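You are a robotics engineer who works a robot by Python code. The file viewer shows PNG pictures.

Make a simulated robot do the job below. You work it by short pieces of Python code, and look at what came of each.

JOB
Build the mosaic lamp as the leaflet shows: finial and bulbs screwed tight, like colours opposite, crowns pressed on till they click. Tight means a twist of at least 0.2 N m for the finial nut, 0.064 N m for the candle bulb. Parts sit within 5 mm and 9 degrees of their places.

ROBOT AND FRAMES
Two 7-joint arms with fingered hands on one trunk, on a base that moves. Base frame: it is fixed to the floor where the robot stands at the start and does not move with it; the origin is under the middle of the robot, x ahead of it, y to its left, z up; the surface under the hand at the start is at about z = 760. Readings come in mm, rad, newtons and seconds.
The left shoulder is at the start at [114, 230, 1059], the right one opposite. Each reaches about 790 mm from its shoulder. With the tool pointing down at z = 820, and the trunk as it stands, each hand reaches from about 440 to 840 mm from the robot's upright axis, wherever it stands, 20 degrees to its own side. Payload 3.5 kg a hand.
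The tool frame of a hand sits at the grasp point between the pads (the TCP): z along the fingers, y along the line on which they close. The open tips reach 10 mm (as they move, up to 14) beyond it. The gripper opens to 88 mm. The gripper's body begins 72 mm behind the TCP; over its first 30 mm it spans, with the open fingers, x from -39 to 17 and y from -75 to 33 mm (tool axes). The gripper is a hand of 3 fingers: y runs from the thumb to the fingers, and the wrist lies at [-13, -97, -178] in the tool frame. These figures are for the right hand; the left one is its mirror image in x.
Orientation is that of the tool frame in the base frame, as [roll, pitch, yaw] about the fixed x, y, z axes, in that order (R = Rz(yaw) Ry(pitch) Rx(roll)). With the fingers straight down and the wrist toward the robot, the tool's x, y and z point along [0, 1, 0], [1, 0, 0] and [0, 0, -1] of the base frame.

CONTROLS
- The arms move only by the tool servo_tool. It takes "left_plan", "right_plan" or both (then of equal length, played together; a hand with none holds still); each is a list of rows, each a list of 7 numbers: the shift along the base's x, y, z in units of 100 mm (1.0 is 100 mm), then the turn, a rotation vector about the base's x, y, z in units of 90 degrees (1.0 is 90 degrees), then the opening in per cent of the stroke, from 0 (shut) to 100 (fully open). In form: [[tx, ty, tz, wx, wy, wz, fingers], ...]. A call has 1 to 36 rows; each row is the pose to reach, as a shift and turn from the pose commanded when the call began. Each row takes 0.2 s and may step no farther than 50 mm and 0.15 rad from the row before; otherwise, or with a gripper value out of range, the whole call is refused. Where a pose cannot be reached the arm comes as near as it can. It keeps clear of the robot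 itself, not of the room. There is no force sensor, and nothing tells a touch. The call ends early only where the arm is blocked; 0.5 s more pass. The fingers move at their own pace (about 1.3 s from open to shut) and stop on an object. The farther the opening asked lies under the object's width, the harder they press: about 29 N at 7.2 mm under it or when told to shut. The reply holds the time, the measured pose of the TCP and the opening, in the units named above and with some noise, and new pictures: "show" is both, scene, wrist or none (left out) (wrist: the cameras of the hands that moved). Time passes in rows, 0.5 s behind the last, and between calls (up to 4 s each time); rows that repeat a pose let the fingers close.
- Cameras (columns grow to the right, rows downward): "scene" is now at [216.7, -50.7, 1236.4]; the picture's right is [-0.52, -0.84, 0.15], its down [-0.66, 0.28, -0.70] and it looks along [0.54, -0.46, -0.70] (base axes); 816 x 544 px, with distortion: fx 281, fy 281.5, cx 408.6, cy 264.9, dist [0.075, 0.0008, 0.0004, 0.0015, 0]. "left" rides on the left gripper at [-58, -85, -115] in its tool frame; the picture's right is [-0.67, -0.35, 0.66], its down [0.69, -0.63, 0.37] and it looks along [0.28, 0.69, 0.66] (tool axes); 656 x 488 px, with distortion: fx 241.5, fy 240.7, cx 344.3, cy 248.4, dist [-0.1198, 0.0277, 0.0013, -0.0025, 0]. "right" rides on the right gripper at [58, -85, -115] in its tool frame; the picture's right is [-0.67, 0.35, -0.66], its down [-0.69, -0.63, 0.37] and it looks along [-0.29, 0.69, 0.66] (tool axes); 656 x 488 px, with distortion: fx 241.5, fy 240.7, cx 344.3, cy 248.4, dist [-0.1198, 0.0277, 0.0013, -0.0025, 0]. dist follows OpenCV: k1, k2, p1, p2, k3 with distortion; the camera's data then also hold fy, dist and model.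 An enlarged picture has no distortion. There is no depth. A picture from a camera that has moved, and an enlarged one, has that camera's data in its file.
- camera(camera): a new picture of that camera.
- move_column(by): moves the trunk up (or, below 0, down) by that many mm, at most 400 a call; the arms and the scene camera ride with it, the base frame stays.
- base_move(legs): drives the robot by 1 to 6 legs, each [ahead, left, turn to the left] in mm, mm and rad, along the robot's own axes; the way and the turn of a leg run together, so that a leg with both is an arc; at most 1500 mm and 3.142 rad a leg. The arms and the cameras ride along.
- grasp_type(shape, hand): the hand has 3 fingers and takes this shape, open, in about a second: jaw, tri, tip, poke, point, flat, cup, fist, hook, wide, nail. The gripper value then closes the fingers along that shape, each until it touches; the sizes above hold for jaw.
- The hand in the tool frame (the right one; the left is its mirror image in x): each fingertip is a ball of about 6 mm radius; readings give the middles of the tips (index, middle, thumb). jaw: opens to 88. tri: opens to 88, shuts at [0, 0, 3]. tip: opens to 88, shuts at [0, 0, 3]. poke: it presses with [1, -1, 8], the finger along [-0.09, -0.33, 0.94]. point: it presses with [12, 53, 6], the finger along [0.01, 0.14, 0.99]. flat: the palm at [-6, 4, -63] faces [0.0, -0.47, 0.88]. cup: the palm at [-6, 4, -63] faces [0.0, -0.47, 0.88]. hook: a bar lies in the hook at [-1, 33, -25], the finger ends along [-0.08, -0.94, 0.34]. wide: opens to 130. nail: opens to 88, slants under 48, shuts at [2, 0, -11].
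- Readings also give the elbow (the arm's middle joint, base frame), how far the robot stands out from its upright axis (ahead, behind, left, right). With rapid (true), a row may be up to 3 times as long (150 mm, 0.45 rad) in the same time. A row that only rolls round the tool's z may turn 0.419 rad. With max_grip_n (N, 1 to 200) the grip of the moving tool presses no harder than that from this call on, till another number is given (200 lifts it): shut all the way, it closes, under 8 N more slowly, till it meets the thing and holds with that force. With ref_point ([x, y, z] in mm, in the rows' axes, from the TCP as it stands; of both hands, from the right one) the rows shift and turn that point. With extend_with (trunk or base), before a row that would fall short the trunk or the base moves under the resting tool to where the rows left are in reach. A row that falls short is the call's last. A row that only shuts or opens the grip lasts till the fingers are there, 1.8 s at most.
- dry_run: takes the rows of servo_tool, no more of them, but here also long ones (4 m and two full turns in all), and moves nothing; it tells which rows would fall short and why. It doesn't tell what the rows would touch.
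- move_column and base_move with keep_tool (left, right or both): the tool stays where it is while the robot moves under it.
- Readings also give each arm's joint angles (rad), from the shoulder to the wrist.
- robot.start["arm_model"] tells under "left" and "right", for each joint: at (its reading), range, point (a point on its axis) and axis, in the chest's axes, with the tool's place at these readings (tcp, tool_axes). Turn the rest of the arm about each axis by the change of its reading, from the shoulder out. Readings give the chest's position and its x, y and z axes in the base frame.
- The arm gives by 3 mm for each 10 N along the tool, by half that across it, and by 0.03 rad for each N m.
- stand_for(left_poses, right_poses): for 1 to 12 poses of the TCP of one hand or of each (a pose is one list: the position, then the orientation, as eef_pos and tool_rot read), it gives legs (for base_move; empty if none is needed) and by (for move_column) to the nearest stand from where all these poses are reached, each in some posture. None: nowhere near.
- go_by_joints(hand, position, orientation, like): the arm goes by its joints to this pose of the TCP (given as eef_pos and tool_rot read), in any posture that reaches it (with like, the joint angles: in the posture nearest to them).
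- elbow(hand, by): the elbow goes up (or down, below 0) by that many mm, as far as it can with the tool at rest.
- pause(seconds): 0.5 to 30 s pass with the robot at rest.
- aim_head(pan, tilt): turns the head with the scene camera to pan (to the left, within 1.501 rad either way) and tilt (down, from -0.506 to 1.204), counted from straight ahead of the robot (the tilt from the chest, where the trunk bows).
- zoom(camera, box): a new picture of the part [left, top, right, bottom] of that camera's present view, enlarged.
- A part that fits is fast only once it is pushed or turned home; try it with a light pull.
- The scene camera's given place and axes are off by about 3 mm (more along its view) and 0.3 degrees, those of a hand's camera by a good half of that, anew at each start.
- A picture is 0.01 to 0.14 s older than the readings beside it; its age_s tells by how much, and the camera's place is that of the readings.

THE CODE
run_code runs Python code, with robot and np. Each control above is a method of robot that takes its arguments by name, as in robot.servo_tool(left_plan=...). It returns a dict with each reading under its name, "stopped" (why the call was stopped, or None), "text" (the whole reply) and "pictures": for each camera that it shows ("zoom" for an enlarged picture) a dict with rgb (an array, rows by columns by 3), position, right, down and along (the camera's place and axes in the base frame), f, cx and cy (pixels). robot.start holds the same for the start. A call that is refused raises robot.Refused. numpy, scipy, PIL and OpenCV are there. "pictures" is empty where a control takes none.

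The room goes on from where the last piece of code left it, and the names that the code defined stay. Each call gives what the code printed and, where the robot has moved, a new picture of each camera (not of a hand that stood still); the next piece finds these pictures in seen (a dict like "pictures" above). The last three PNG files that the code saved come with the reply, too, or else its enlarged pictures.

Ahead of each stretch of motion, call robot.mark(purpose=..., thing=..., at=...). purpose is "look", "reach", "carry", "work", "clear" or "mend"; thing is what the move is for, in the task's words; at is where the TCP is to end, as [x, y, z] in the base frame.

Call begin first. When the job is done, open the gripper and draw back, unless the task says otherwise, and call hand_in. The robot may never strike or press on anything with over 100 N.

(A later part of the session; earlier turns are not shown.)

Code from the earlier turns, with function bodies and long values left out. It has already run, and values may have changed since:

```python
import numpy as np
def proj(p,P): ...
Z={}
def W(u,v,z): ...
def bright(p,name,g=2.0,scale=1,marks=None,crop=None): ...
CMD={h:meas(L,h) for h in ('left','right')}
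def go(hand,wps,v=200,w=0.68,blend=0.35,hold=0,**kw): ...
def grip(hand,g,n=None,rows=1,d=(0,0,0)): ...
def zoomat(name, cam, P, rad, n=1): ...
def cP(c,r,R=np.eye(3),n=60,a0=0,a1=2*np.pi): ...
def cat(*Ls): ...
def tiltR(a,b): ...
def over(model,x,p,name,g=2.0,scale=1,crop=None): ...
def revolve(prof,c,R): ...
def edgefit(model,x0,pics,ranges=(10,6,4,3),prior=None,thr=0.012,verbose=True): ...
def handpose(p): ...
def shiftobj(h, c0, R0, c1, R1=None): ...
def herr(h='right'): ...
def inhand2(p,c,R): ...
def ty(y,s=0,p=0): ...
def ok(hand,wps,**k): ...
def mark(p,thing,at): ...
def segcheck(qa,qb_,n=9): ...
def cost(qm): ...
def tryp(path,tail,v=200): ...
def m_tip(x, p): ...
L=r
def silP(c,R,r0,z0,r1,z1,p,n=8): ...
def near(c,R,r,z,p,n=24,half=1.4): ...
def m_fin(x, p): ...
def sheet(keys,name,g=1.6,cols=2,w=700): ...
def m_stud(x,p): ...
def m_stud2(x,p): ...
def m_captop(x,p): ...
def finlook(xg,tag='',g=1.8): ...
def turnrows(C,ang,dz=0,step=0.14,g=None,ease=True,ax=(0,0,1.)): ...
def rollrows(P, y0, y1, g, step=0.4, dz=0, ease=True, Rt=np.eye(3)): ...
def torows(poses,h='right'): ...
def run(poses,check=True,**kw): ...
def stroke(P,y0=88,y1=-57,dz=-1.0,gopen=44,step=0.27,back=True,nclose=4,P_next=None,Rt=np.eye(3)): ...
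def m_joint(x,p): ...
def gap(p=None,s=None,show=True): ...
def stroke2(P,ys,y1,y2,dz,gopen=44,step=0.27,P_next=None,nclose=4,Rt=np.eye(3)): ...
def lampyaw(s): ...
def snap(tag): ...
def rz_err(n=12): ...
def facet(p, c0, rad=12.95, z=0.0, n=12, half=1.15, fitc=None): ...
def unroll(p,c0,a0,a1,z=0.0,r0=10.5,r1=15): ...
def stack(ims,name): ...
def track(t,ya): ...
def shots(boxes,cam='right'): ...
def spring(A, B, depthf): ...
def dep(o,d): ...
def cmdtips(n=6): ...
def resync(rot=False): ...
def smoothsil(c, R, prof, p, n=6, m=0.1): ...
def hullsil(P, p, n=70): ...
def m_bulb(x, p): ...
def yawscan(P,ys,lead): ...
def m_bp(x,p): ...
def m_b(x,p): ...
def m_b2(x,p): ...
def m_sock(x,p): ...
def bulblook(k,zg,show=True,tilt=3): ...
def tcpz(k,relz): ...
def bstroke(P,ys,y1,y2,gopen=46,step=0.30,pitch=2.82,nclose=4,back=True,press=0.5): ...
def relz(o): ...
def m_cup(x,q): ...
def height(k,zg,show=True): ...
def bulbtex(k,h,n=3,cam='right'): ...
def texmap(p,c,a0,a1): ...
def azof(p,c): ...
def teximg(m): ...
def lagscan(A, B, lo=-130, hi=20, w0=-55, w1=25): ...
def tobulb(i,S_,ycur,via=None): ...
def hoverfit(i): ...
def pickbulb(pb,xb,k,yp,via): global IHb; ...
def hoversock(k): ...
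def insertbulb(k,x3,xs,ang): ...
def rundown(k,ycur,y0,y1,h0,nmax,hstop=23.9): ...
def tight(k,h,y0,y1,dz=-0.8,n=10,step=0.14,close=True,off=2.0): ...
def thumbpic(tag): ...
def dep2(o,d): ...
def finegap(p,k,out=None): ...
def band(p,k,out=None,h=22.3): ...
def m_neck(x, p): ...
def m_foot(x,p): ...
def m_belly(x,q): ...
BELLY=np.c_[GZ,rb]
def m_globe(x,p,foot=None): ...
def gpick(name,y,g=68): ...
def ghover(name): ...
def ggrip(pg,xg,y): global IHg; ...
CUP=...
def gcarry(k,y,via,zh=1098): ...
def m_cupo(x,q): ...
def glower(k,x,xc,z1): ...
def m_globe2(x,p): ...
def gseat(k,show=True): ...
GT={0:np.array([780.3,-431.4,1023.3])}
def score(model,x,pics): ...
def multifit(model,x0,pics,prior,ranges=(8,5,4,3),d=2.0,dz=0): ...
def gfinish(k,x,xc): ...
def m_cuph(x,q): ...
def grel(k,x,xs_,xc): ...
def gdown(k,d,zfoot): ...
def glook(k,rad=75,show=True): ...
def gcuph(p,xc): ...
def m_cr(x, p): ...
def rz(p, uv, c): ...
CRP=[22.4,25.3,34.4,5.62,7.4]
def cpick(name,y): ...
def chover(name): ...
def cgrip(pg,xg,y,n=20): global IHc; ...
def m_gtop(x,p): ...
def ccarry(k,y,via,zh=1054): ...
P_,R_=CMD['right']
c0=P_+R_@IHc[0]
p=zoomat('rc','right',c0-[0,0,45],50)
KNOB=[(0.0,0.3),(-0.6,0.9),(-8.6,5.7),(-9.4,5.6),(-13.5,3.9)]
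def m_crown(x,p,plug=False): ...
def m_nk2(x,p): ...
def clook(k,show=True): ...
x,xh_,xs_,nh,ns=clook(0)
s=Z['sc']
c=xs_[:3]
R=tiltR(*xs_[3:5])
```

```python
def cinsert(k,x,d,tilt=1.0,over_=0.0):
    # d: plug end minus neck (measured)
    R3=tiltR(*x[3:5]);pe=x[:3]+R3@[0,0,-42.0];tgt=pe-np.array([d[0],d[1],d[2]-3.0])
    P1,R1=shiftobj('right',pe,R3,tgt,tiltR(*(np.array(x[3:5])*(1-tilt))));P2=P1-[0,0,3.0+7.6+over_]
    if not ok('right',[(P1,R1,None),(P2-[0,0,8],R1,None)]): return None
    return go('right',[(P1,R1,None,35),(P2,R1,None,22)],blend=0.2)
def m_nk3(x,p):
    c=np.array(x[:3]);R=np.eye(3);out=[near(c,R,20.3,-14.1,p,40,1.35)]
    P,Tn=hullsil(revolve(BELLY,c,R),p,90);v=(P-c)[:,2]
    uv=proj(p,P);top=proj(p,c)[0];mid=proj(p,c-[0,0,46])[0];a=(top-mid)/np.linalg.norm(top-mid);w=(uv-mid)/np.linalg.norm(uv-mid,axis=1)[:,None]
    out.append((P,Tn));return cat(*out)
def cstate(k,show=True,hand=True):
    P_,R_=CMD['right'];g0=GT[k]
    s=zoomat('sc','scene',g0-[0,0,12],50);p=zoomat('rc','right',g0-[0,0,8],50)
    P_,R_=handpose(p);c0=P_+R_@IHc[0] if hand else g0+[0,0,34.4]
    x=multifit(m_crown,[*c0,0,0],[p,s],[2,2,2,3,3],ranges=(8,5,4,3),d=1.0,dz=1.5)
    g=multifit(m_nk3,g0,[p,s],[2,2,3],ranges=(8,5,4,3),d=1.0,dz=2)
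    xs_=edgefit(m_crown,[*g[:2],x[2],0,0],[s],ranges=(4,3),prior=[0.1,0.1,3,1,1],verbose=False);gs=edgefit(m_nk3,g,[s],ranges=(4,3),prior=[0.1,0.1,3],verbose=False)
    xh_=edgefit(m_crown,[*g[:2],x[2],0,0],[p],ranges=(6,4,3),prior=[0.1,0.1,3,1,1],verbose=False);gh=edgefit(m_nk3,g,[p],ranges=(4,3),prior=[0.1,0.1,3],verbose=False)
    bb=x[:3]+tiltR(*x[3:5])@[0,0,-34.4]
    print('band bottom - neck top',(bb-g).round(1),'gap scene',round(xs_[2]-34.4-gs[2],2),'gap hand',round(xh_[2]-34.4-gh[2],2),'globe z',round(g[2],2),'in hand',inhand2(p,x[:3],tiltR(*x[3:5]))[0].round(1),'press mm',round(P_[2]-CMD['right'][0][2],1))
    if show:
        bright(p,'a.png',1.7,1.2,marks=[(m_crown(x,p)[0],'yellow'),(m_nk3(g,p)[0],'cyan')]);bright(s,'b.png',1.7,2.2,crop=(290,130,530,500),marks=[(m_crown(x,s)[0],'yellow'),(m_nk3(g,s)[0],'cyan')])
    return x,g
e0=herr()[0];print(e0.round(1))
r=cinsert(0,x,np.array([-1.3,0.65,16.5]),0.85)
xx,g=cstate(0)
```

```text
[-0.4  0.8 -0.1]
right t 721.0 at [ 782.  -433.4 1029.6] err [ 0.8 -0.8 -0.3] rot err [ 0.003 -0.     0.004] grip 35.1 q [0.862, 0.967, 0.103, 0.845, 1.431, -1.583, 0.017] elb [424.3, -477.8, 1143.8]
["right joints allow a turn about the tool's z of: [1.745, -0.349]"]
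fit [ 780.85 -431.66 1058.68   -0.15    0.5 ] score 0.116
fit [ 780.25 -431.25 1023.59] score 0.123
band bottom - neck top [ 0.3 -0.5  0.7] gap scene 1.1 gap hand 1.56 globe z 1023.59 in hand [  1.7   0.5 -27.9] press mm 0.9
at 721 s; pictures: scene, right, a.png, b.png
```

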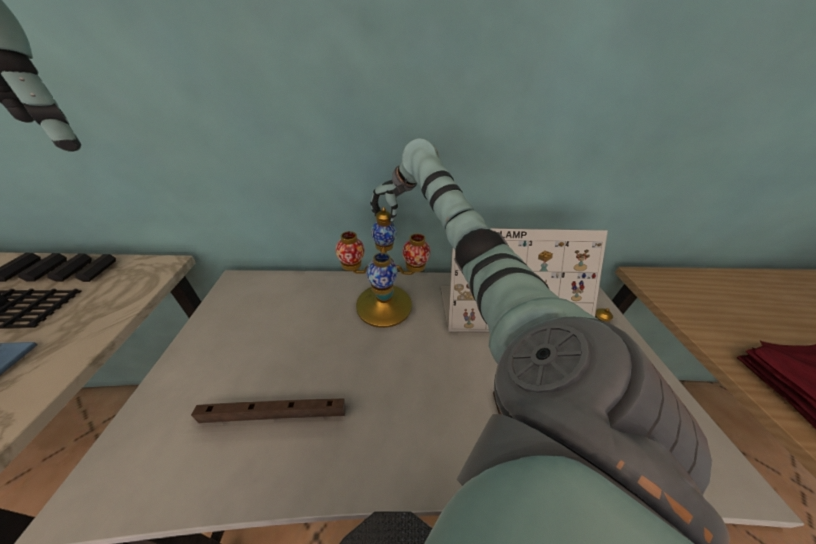

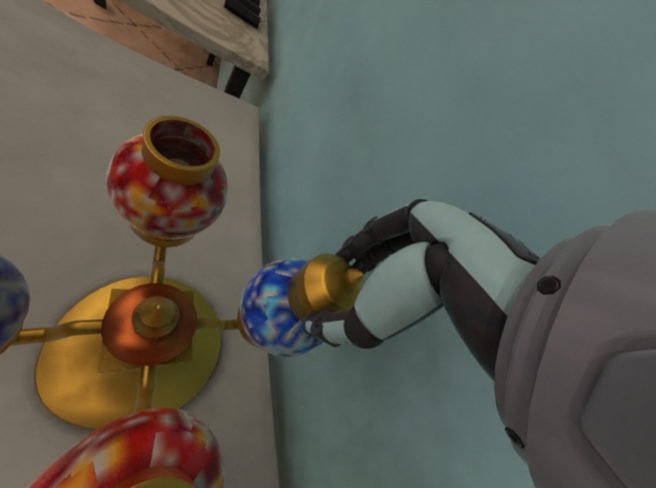

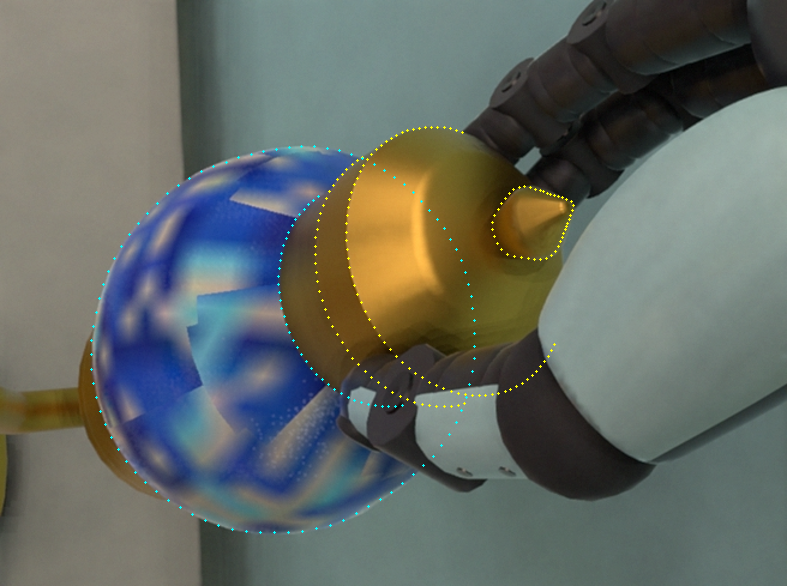

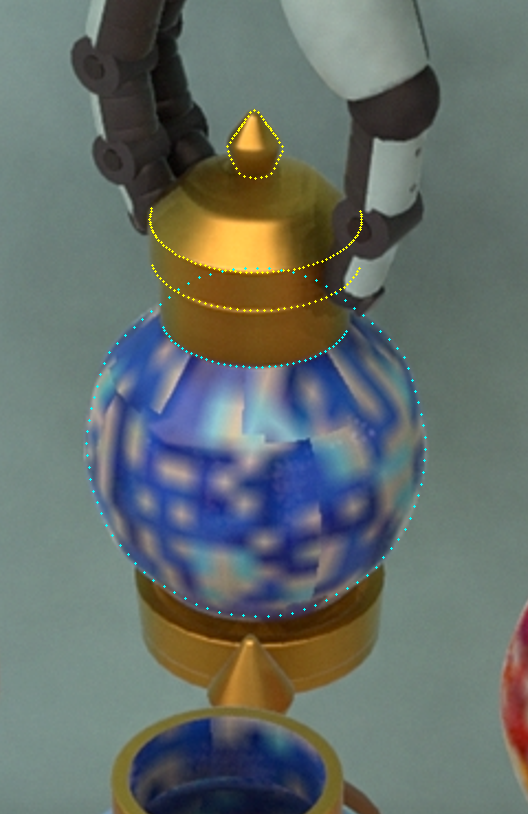

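```python
Pc,Rc=CMD['right'];Z0=Pc[2];mark('work','crown',Pc-[0,0,1])
r=go('right',[(Pc-[0,0,5.8],None,None,12)],blend=0.1)
xx,g=cstate(0);print(r['right_fingertips'])
```

```text
right t 721.6 at [ 780.6 -433.2 1028.2] err [-0.6 -0.6  4.1] rot err [ 0.004 -0.003  0.002] grip 34.9 q [0.862, 0.962, 0.103, 0.838, 1.424, -1.571, 0.009] elb [420.5, -478.6, 1140.0]
["right joints allow a turn about the tool's z of: [1.745, -0.349]"]
fit [ 780.42 -430.8  1058.     -0.93    0.37] score 0.117
fit [ 780.43 -430.88 1023.46] score 0.118
band bottom - neck top [-0.2 -0.5  0.2] gap scene 0.1 gap hand 0.07 globe z 1023.46 in hand [  2.2  -0.  -29.4] press mm 4.5
[[4.0, 25.5, 2.7], [-8.7, 23.3, 3.0], [-0.7, -24.8, 2.2]]
at 722 s; pictures: scene, a.png, b.png
```

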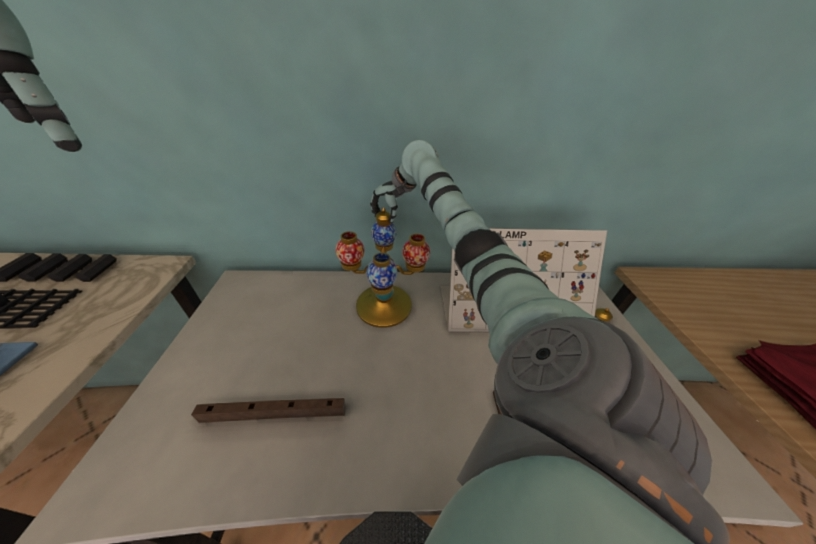

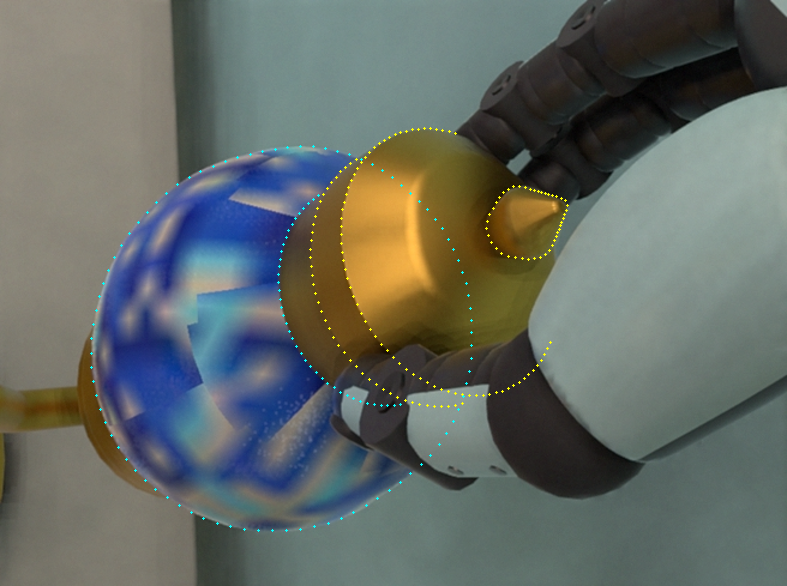

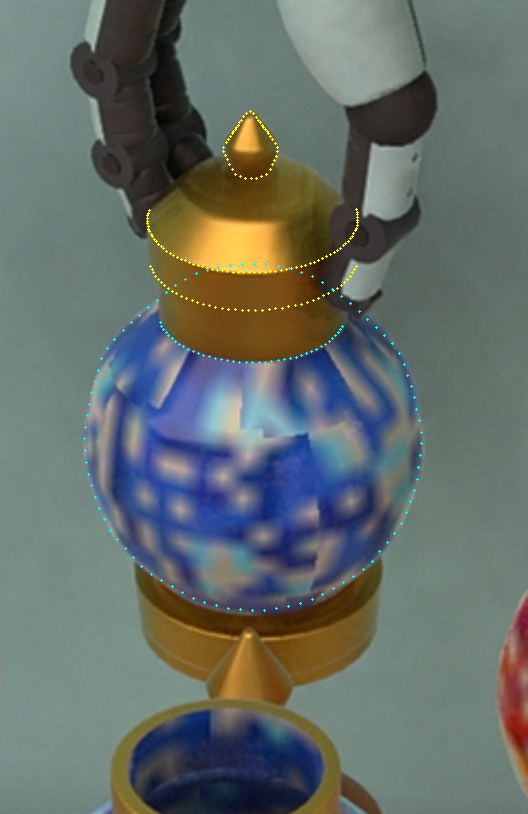

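```python
resync();Pc,Rc=CMD['right'];print(Pc,Z0)
r=go('right',[(np.array([*Pc[:2],Z0+2.6]),None,None,22)],blend=0.1)
IHc=(np.array([2.0,0.2,-28.7]),IHc[1]);xx,g=cstate(0)
```

```text
resync by [-0.74  0.23  0.23] res 0.68
[ 780.50233654 -432.3546332  1024.29244266] 1029.8576315001324
right t 722.8 at [ 782.6 -433.3 1033.5] err [ 2.1 -0.9  1. ] rot err [0.003 0.002 0.002] grip 34.8 q [0.864, 0.967, 0.101, 0.848, 1.431, -1.587, 0.024] elb [423.0, -480.1, 1139.7]
["right joints allow a turn about the tool's z of: [1.745, -0.349]"]
fit [ 780.2  -430.82 1060.29   -0.89    0.02] score 0.117
fit [ 780.4  -430.81 1025.65] score 0.121
band bottom - neck top [-0.2 -0.5  0.2] gap scene 0.02 gap hand 0.09 globe z 1025.65 in hand [  2.3  -0.1 -28.2] press mm -0.5
at 723 s; pictures: scene, right, a.png, b.png
```

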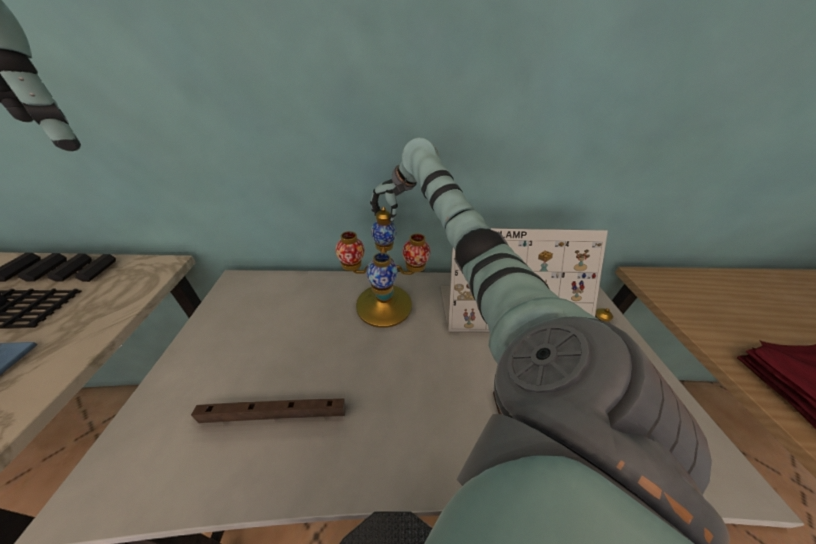

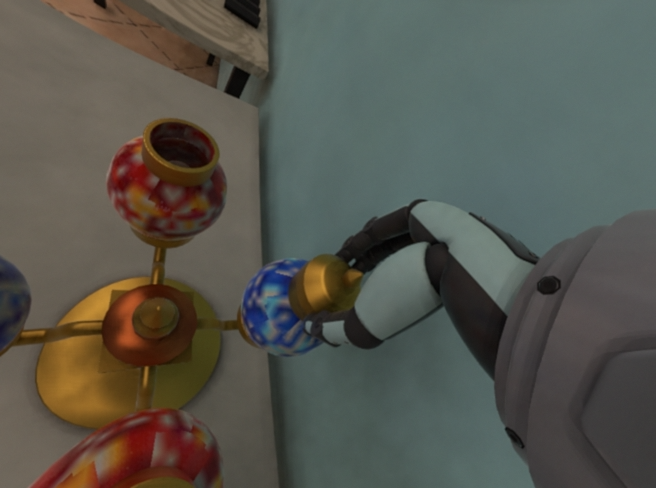

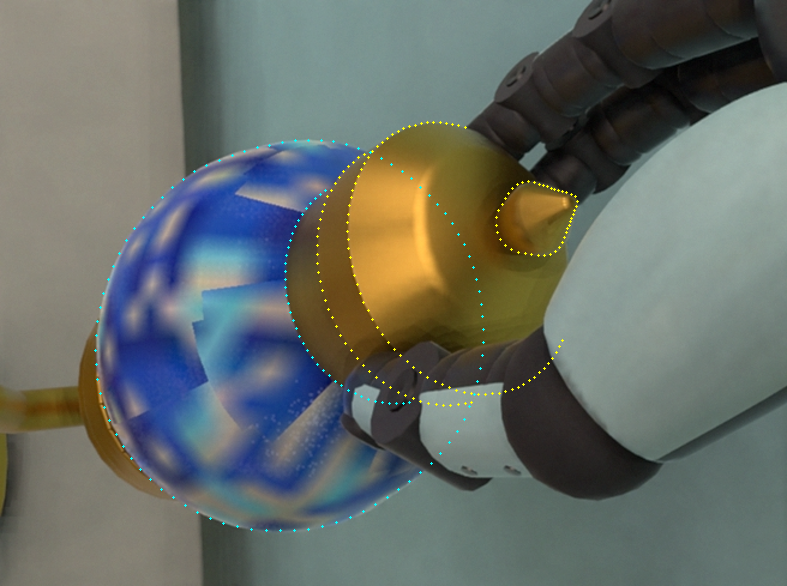

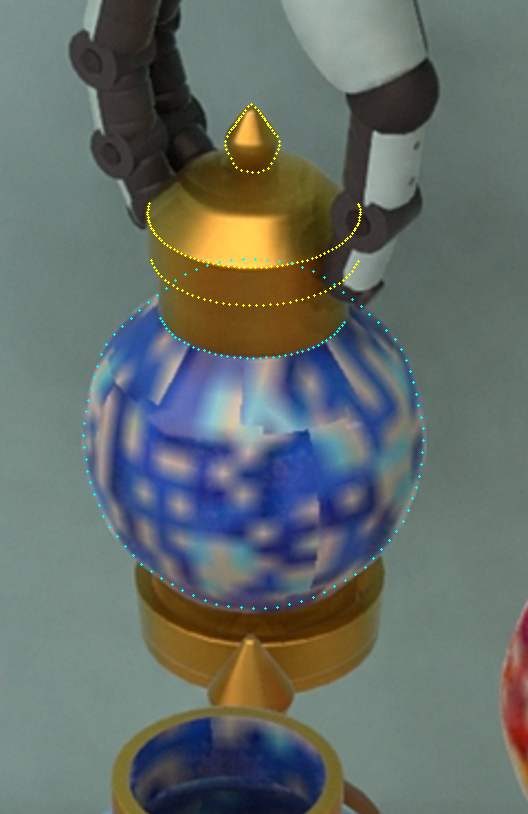

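```python
def crelease(k,g):
    Pc,Rc=CMD['right'];dz=g[2]-1023.4+0.8;mark('clear','crown',Pc+[0,0,42])
    r=run([(Pc-[0,0,dz*0.6],Rc,0),(Pc-[0,0,dz],Rc,0),(Pc-[0,0,dz],Rc,68),(Pc-[0,0,dz-0.5],Rc,68)]);resync();return r
r=crelease(0,g)
xx,g=cstate(0,hand=False)
y=50;G,Rg=cpick('c2',y);Pc,Rc=CMD['right']
path=[(Pc+[0,0,48],None,72,120),(W(745,-215,1078),Rg,72),(W(630,-410,925),Rg,74),(G+[0,0,42],Rg,74)]
t=tryp(path,[(G,Rg)]);print(t,L['right_grip_width'])
```

```text
right t 724.7 at [ 781.7 -431.8 1030.6] err [1.2 0.6 0.7] rot err [0.003 0.002 0.002] grip 58.7 q [0.86, 0.963, 0.101, 0.846, 1.428, -1.58, 0.019] elb [423.0, -478.2, 1138.8]
["right joints allow a turn about the tool's z of: [1.745, -0.349]"]
resync by [ 0.53 -0.69 -0.11] res 0.42
fit [ 782.13 -430.89 1057.23    1.4    -0.3 ] score 0.128
fit [ 781.37 -430.43 1023.43] score 0.117
band bottom - neck top [ 0.9  0.4 -0.6] gap scene 0.06 gap hand 0.73 globe z 1023.43 in hand [  0.6   1.2 -25.9] press mm 1.5
(19, 20, 'every row is in reach') 58.7
at 725 s; pictures: scene, right, a.png, b.png
```

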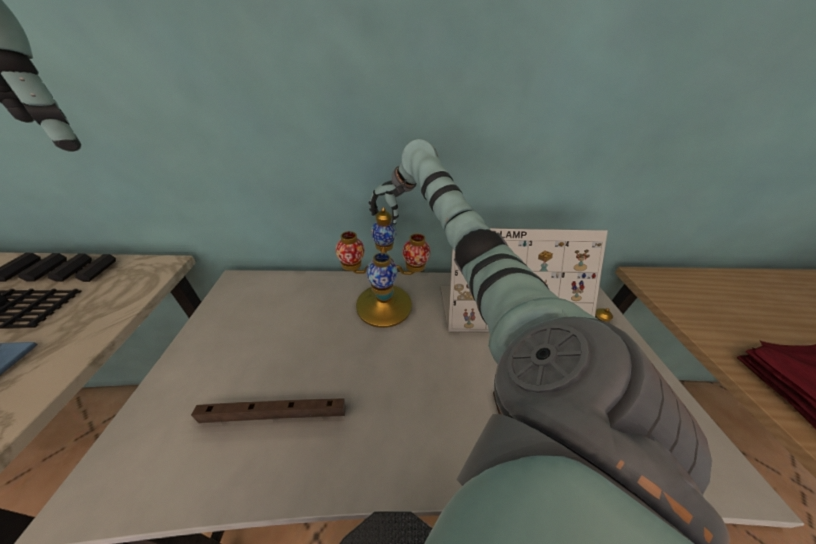

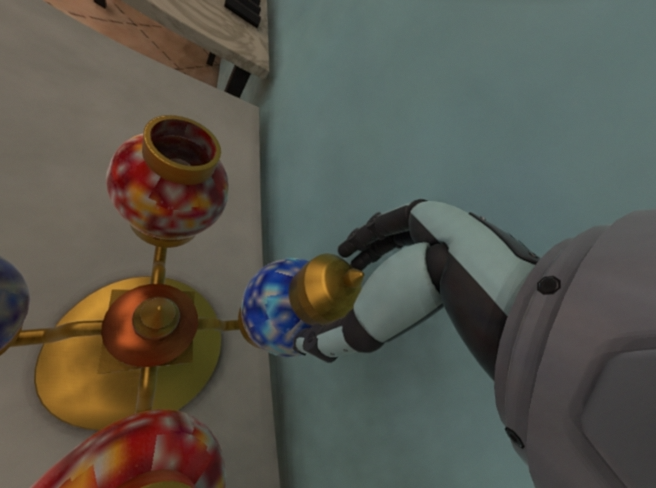

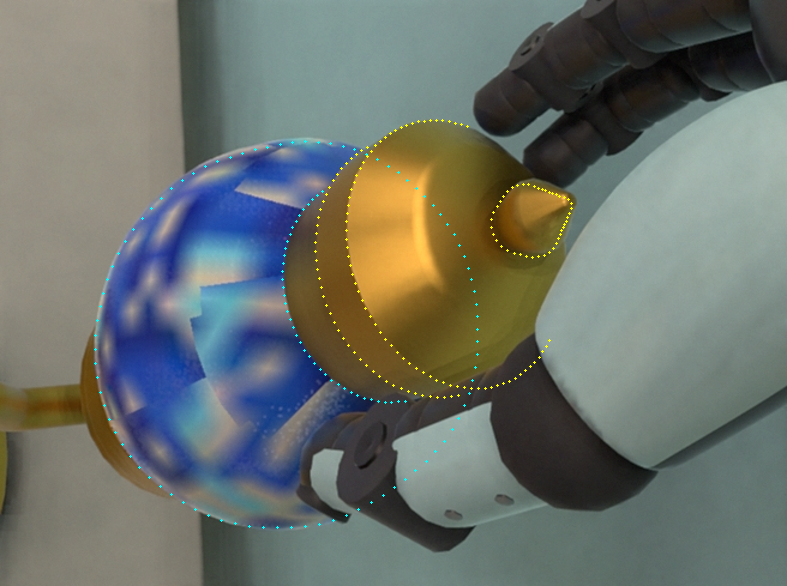

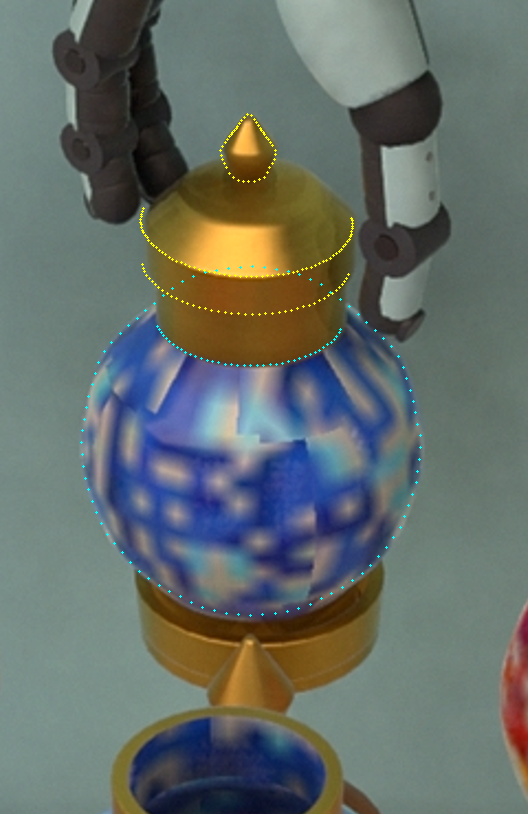

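```python
mark('reach','crown',G);r=go('right',path,v=200,blend=0.5)
pg,xg=chover('c2')
```

```text
right t 729.8 at [ 391.2 -674.5  817.5] err [ 1.  -1.1  0.8] rot err [-0.001 -0.005  0.002] grip 63.9 q [-0.332, 0.394, 1.143, 1.562, 1.682, -1.796, -0.599] elb [98.5, -532.9, 970.0]
["right joints allow a turn about the tool's z of: [4.189, -3.491]"]
fit [ 390.21 -674.13  801.74    0.      0.  ] score 0.129
at 730 s; pictures: scene, right, a.png
```

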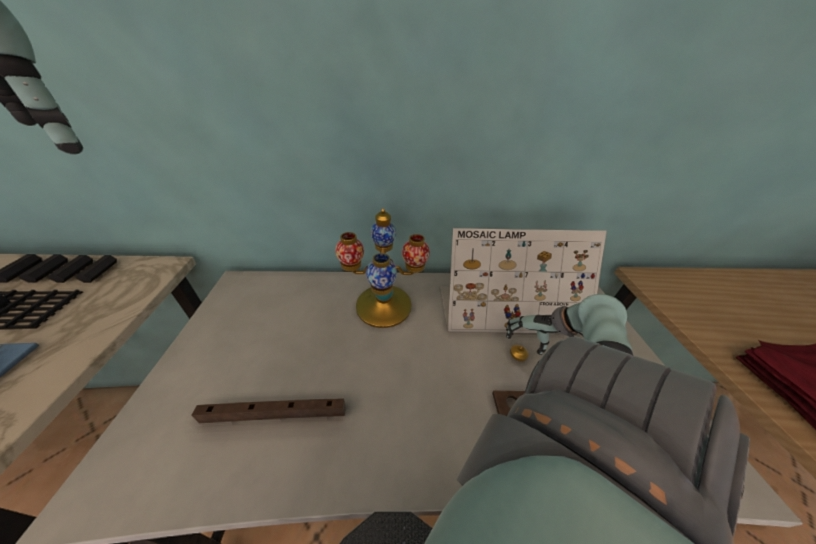

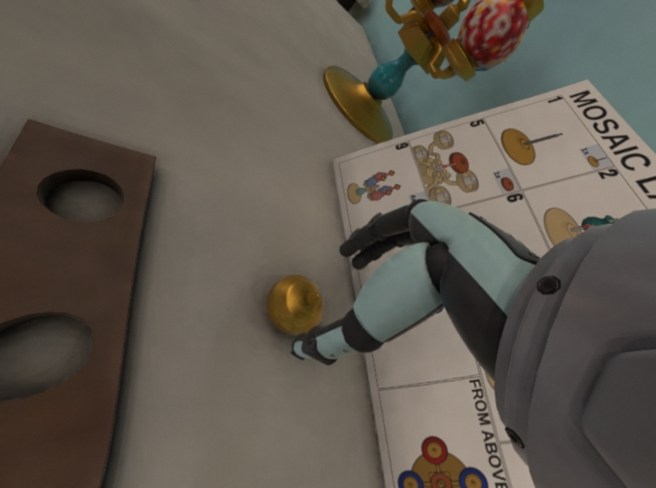

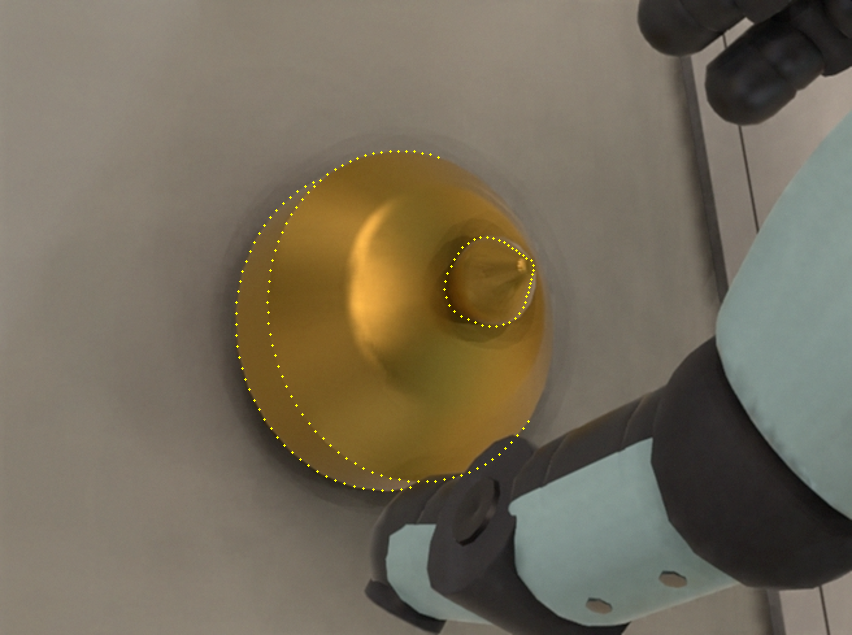

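```python
r=cgrip(pg,xg,50)
```

```text
right t 731.1 at [ 390.6 -671.   773.2] err [ 0.7  1.5 -0.2] rot err [0.004 0.001 0.   ] grip 59.2 q [-0.272, 0.358, 1.154, 1.438, 1.6, -1.731, -0.737] elb [110.9, -516.8, 958.9]
["right joints allow a turn about the tool's z of: [4.014, -3.491]"]
off [ 0.5 -0.7  1.4]
right t 732.2 at [ 390.8 -672.3  775.3] err [0.9 0.2 0.4] rot err [0.004 0.001 0.   ] grip 41.0 q [-0.272, 0.358, 1.152, 1.442, 1.602, -1.733, -0.733] elb [111.2, -519.9, 959.1]
["right joints allow a turn about the tool's z of: [4.014, -3.491]"]
[[4.6, 23.7, 4.1], [-9.6, 24.2, 3.6], [0.7, -31.2, 3.3]]
fit [ 389.3  -675.47  800.69   -0.7    -0.12] score 0.098
in hand [ -2.2  -1.8 -26.6]
at 732 s; pictures: scene, right, a.png
```

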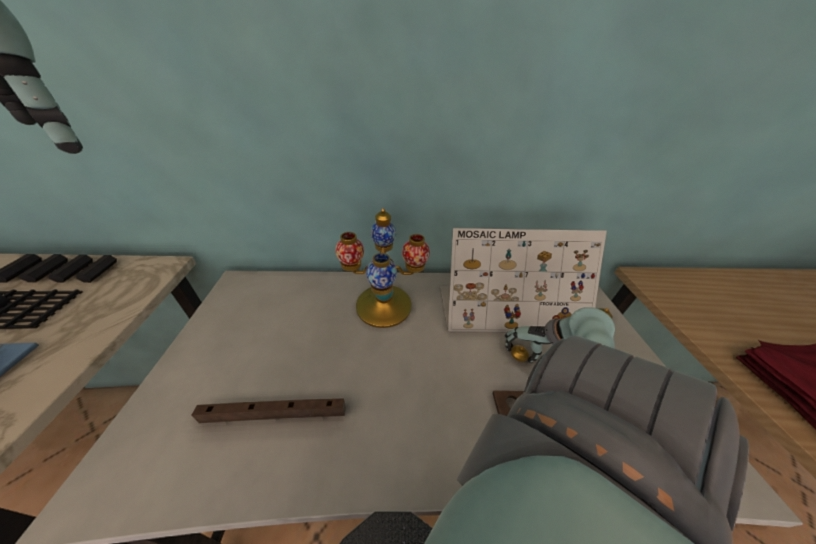

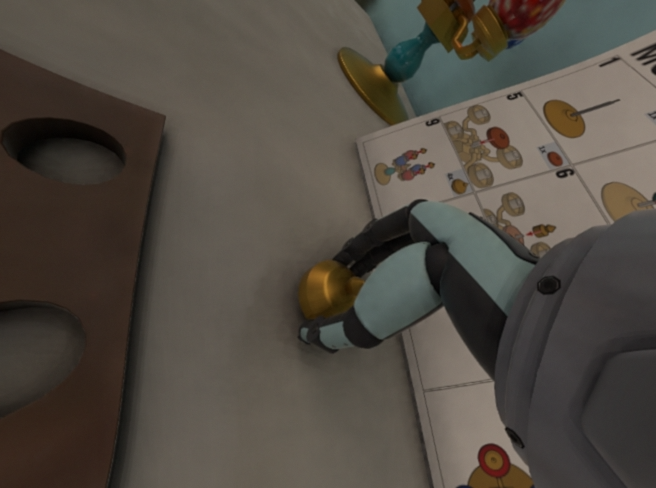

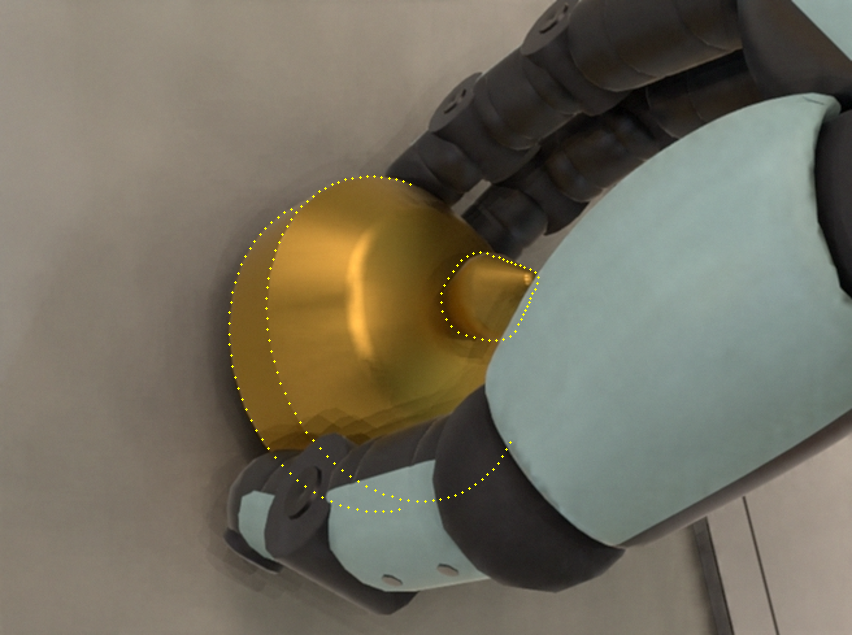

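```python
rr=robot.camera(camera='right');print(rr['text'][:900]);print([k for k in rr])
p=zoomat('t','right',np.array(xg[:3])-[0,0,22],42);x1=multifit(m_crown,xg[:5],[p],[3,3,1.5,2,2],ranges=(14,8,5,3),d=1.5);IHc=inhand2(p,x1[:3],tiltR(*x1[3:5]));print('in hand',IHc[0].round(1))
over(m_crown,x1,p,'a.png',1.6,1.3)
```

```text
taken
['stopped', 'text', 'taken', 'pictures']
fit [ 388.7  -675.71  801.56   -0.41    0.09] score 0.098
in hand [ -2.1  -2.4 -27.4]
at 732 s; pictures: a.png
```

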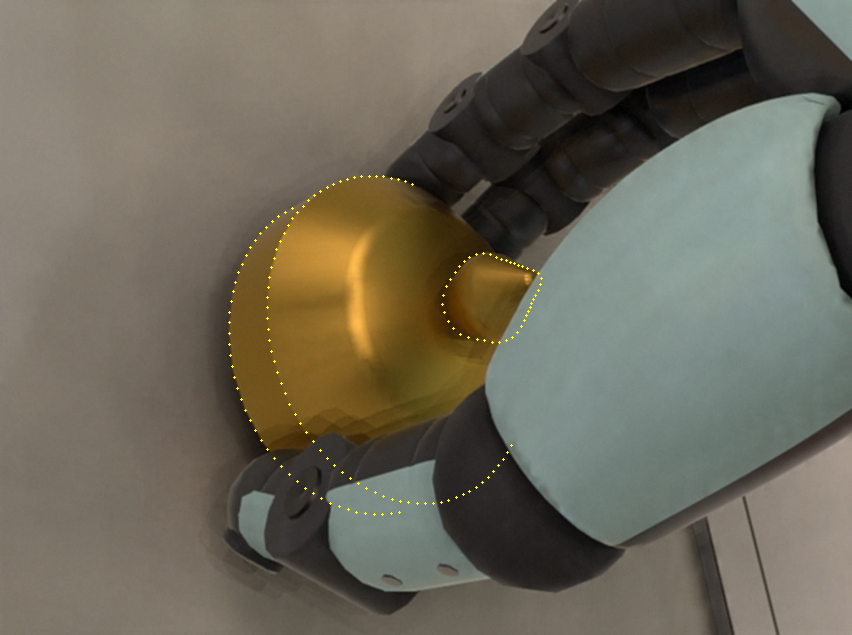

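```python
r=grip('right',0,n=20,rows=1);print(r['right_fingertips'])
p=zoomat('t','right',np.array(xg[:3])-[0,0,22],42);x1=multifit(m_crown,xg[:5],[p],[3,3,1.5,2,2],ranges=(14,8,5,3),d=1.5);IHc=inhand2(p,x1[:3],tiltR(*x1[3:5]));print('in hand',IHc[0].round(1))
over(m_crown,x1,p,'a.png',1.6,1.3)
```

```text
right t 732.9 at [ 390.  -673.2  774.5] err [ 0.1 -0.7 -0.4] rot err [0.004 0.001 0.   ] grip 35.4 q [-0.274, 0.36, 1.154, 1.438, 1.604, -1.733, -0.733] elb [112.4, -519.2, 961.3]
["right joints allow a turn about the tool's z of: [4.014, -3.491]"]
[[4.9, 23.7, 2.8], [-9.6, 21.6, 3.1], [0.6, -28.0, 2.2]]
fit [ 389.65 -675.48  800.4    -0.37    0.06] score 0.095
in hand [ -2.9  -0.  -25.7]
at 733 s; pictures: scene, right, a.png
```

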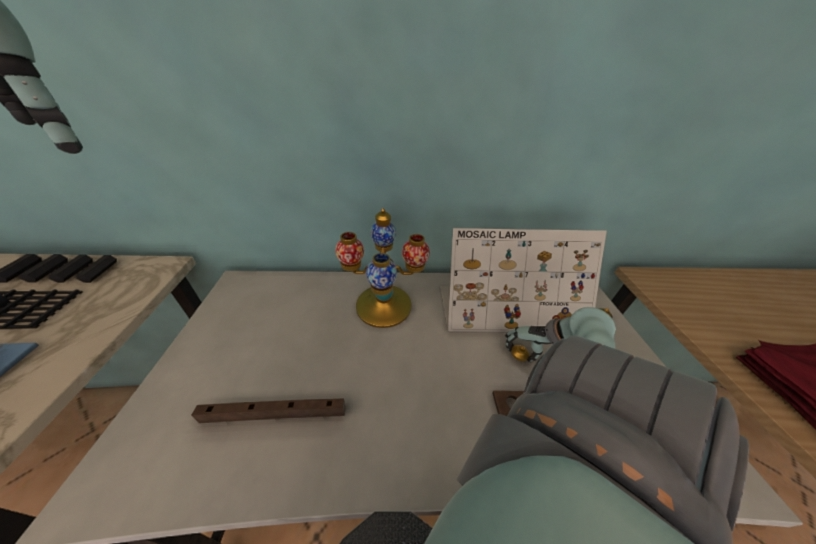

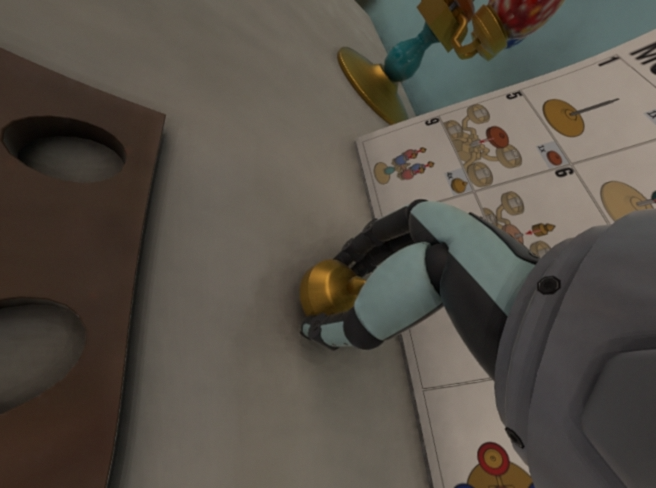

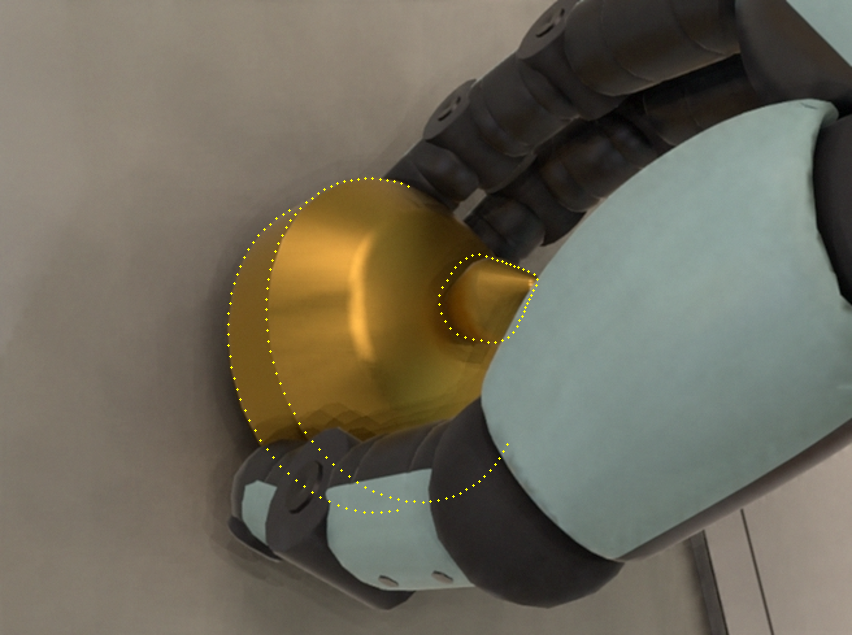

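```python
IHc=(np.array([-2.5,-1.5,-27.0]),IHc[1])
r=ccarry(1,68,[(W(625,-400,915),ty(53),None),(W(690,-200,1072),ty(62),None)])
if r: x,xh_,xs_,nh,ns=clook(1)
```

```text
(20, 21, 'every row is in reach')
right t 737.7 at [ 732.7 -312.2 1053.2] err [ 0.9  1.5 -0.8] rot err [-0.002 -0.001  0.004] grip 34.1 q [0.817, 0.888, 0.014, 1.225, 1.592, -1.768, 0.166] elb [418.5, -464.1, 1116.6]
["right joints allow a turn about the tool's z of: [2.443, -0.698]"]
[[5.6, 22.1, 2.8], [-8.8, 21.4, 2.5], [1.9, -27.7, 3.2]]
fit [ 731.02 -315.37 1082.94    0.03    0.62] score 0.098
in hand [ -2.3  -2.3 -28.3]
fit [ 731.27 -315.14 1082.46   -0.01    0.33] score 0.116
fit [ 731.3  -315.16 1082.44    0.55   -1.04] score 0.136
fit [ 732.07 -316.16 1023.4 ] score 0.142
fit [ 732.78 -316.57 1023.4 ] score 0.148
plug end - neck: hand [-1.5  0.8 17.5] scene [-0.7  1.8 17.1] both [-1.4  1.2 17.1]
at 738 s; pictures: scene, right, a.png, b.png
```

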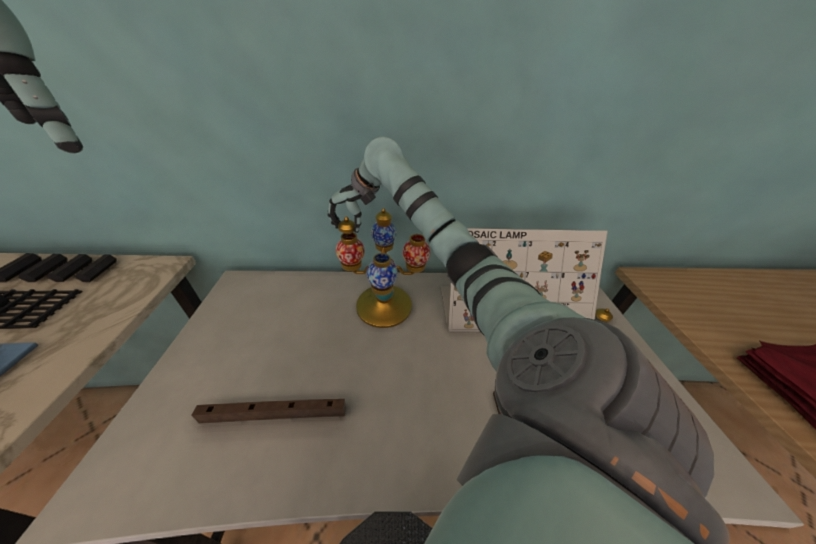

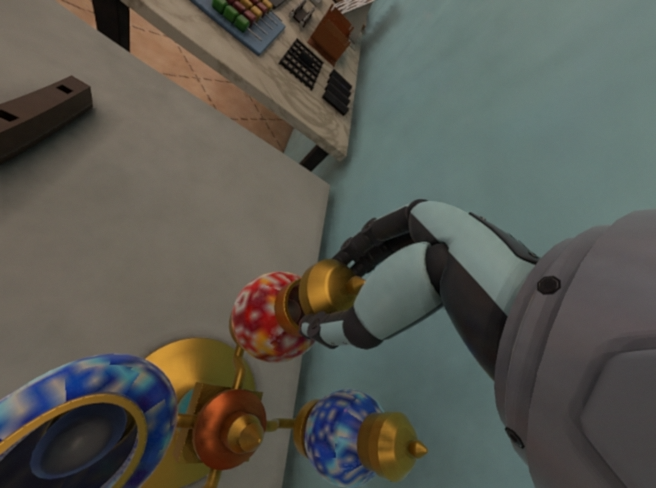

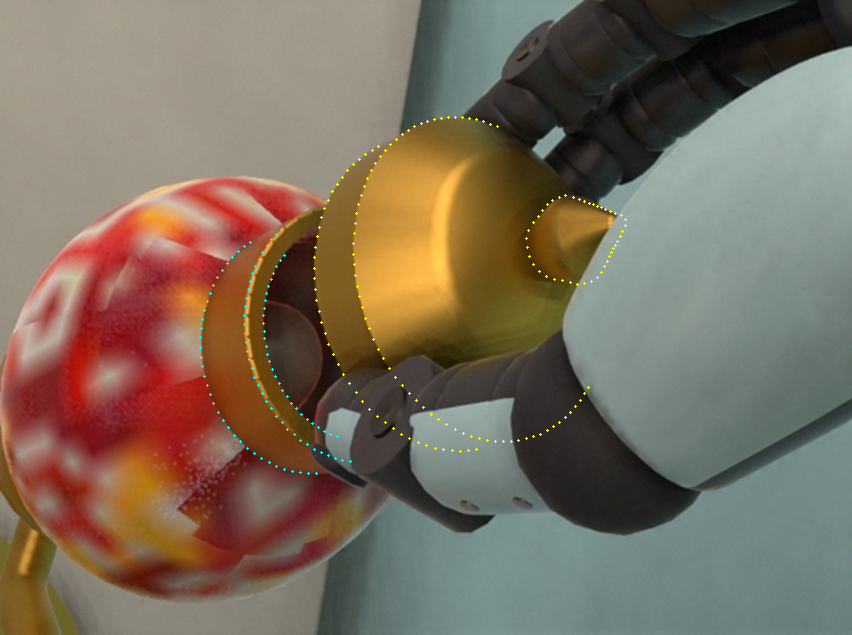

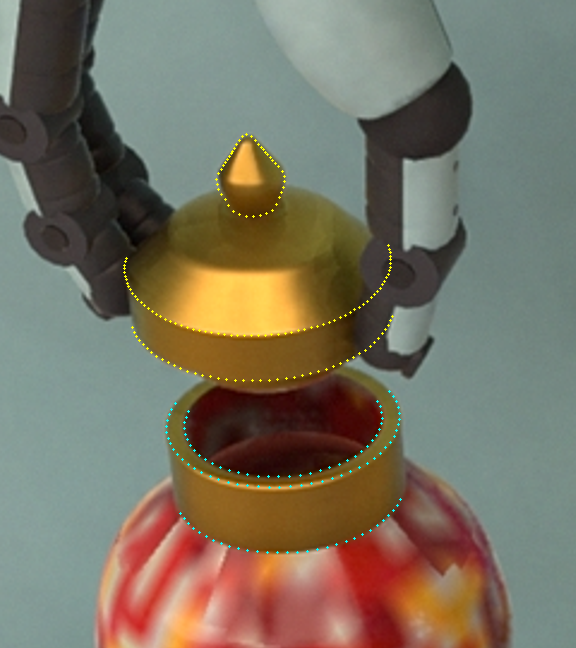

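```python
def cpress(k,x,d,tilt=0.85):
    global IHc,Z0
    IHc=inhand2(Z['rc'],x[:3],tiltR(*x[3:5]))
    r=cinsert(k,x,np.array(d),tilt)
    if r is None: return None
    xx,g=cstate(k);gap=xx[2]-34.4-g[2]
    if gap>2.8: print('not in');return None
    Pc,Rc=CMD['right'];Z0=Pc[2];mark('work','crown',Pc-[0,0,1])
    r=go('right',[(Pc-[0,0,5.0+max(gap,0)],None,None,12)],blend=0.1)
    return cstate(k)
def cpull(k,up=2.8):
    resync();Pc,Rc=CMD['right']
    r=go('right',[(np.array([*Pc[:2],Z0+up]),None,None,22)],blend=0.1)
    return cstate(k)
out=cpress(1,x,[-1.2,1.2,17.2],0.5)
```

```text
right t 739.1 at [ 732.6 -314.8 1030.3] err [-0.4  0.1  1.1] rot err [-0.002 -0.001  0.004] grip 34.0 q [0.78, 0.866, 0.019, 1.211, 1.555, -1.71, 0.112] elb [412.3, -464.9, 1105.7]
["right joints allow a turn about the tool's z of: [2.443, -0.698]"]
fit [ 733.33 -316.59 1057.73   -0.5    -0.31] score 0.111
fit [ 733.41 -316.93 1022.77] score 0.125
band bottom - neck top [0.1 0.  0.6] gap scene 0.39 gap hand 0.6 globe z 1022.77 in hand [ -2.1  -1.6 -27.7] press mm 0.8
right t 740.1 at [ 733.6 -314.3 1028.6] err [0.6 0.6 5. ] rot err [-0.001 -0.003  0.003] grip 34.0 q [0.778, 0.864, 0.019, 1.206, 1.552, -1.702, 0.103] elb [412.3, -464.9, 1105.7]
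["right joints allow a turn about the tool's z of: [2.443, -0.698]"]
fit [ 731.33 -316.42 1058.13   -2.24    1.82] score 0.098
fit [ 731.14 -317.2  1022.9 ] score 0.118
band bottom - neck top [-0.9 -0.6  0.9] gap scene 0.17 gap hand 0.23 globe z 1022.9 in hand [ -1.8  -1.2 -29.9] press mm 4.6
at 740 s; pictures: scene, right, a.png, b.png
```

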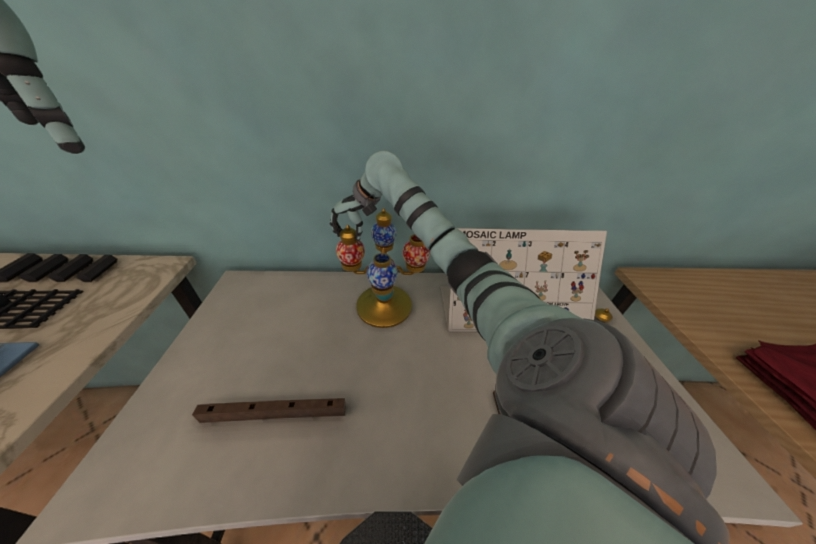

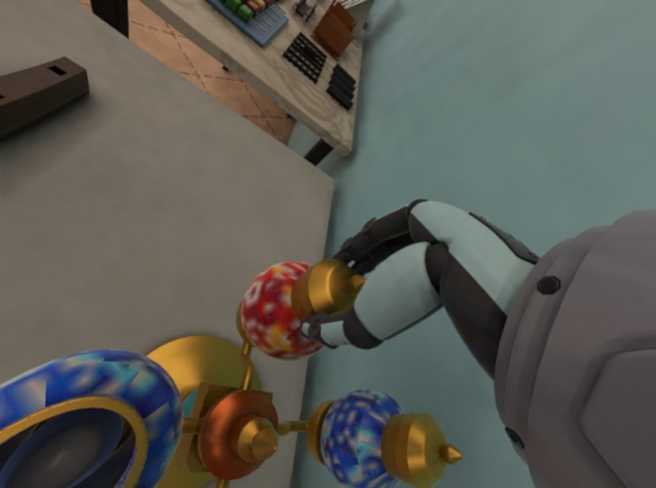

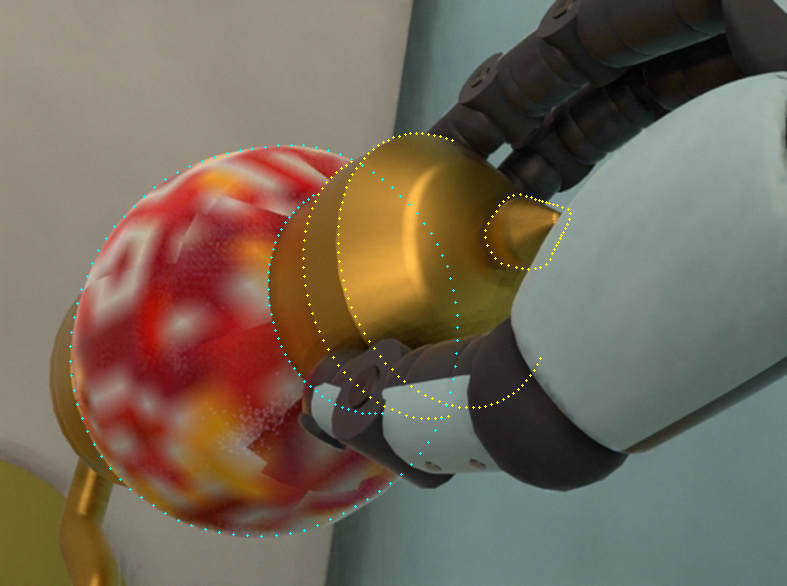

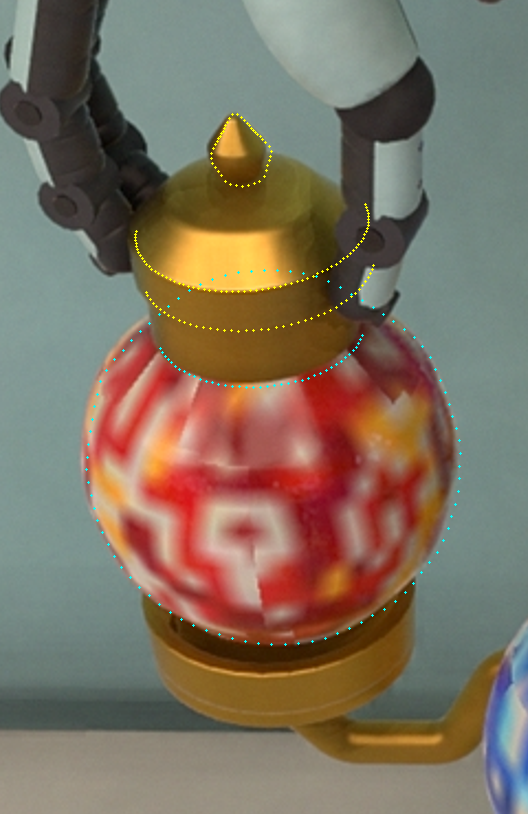

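```python
xx,g=cpull(1,3.2)
```

```text
resync by [ 0.04  0.75 -0.12] res 0.65
right t 741.8 at [ 732.1 -313.9 1032.1] err [-0.9  0.2 -0.3] rot err [-0.002  0.002  0.005] grip 33.9 q [0.782, 0.855, 0.042, 1.22, 1.548, -1.738, 0.124] elb [412.2, -461.4, 1100.2]
["right joints allow a turn about the tool's z of: [2.443, -0.698]"]
fit [ 731.61 -316.74 1061.     -0.12    0.  ] score 0.11
fit [ 731.3  -316.47 1026.51] score 0.122
band bottom - neck top [ 0.3 -0.3  0.1] gap scene 0.31 gap hand 0.58 globe z 1026.51 in hand [ -2.6  -2.3 -27.9] press mm 0.7
at 742 s; pictures: scene, right, a.png, b.png
```

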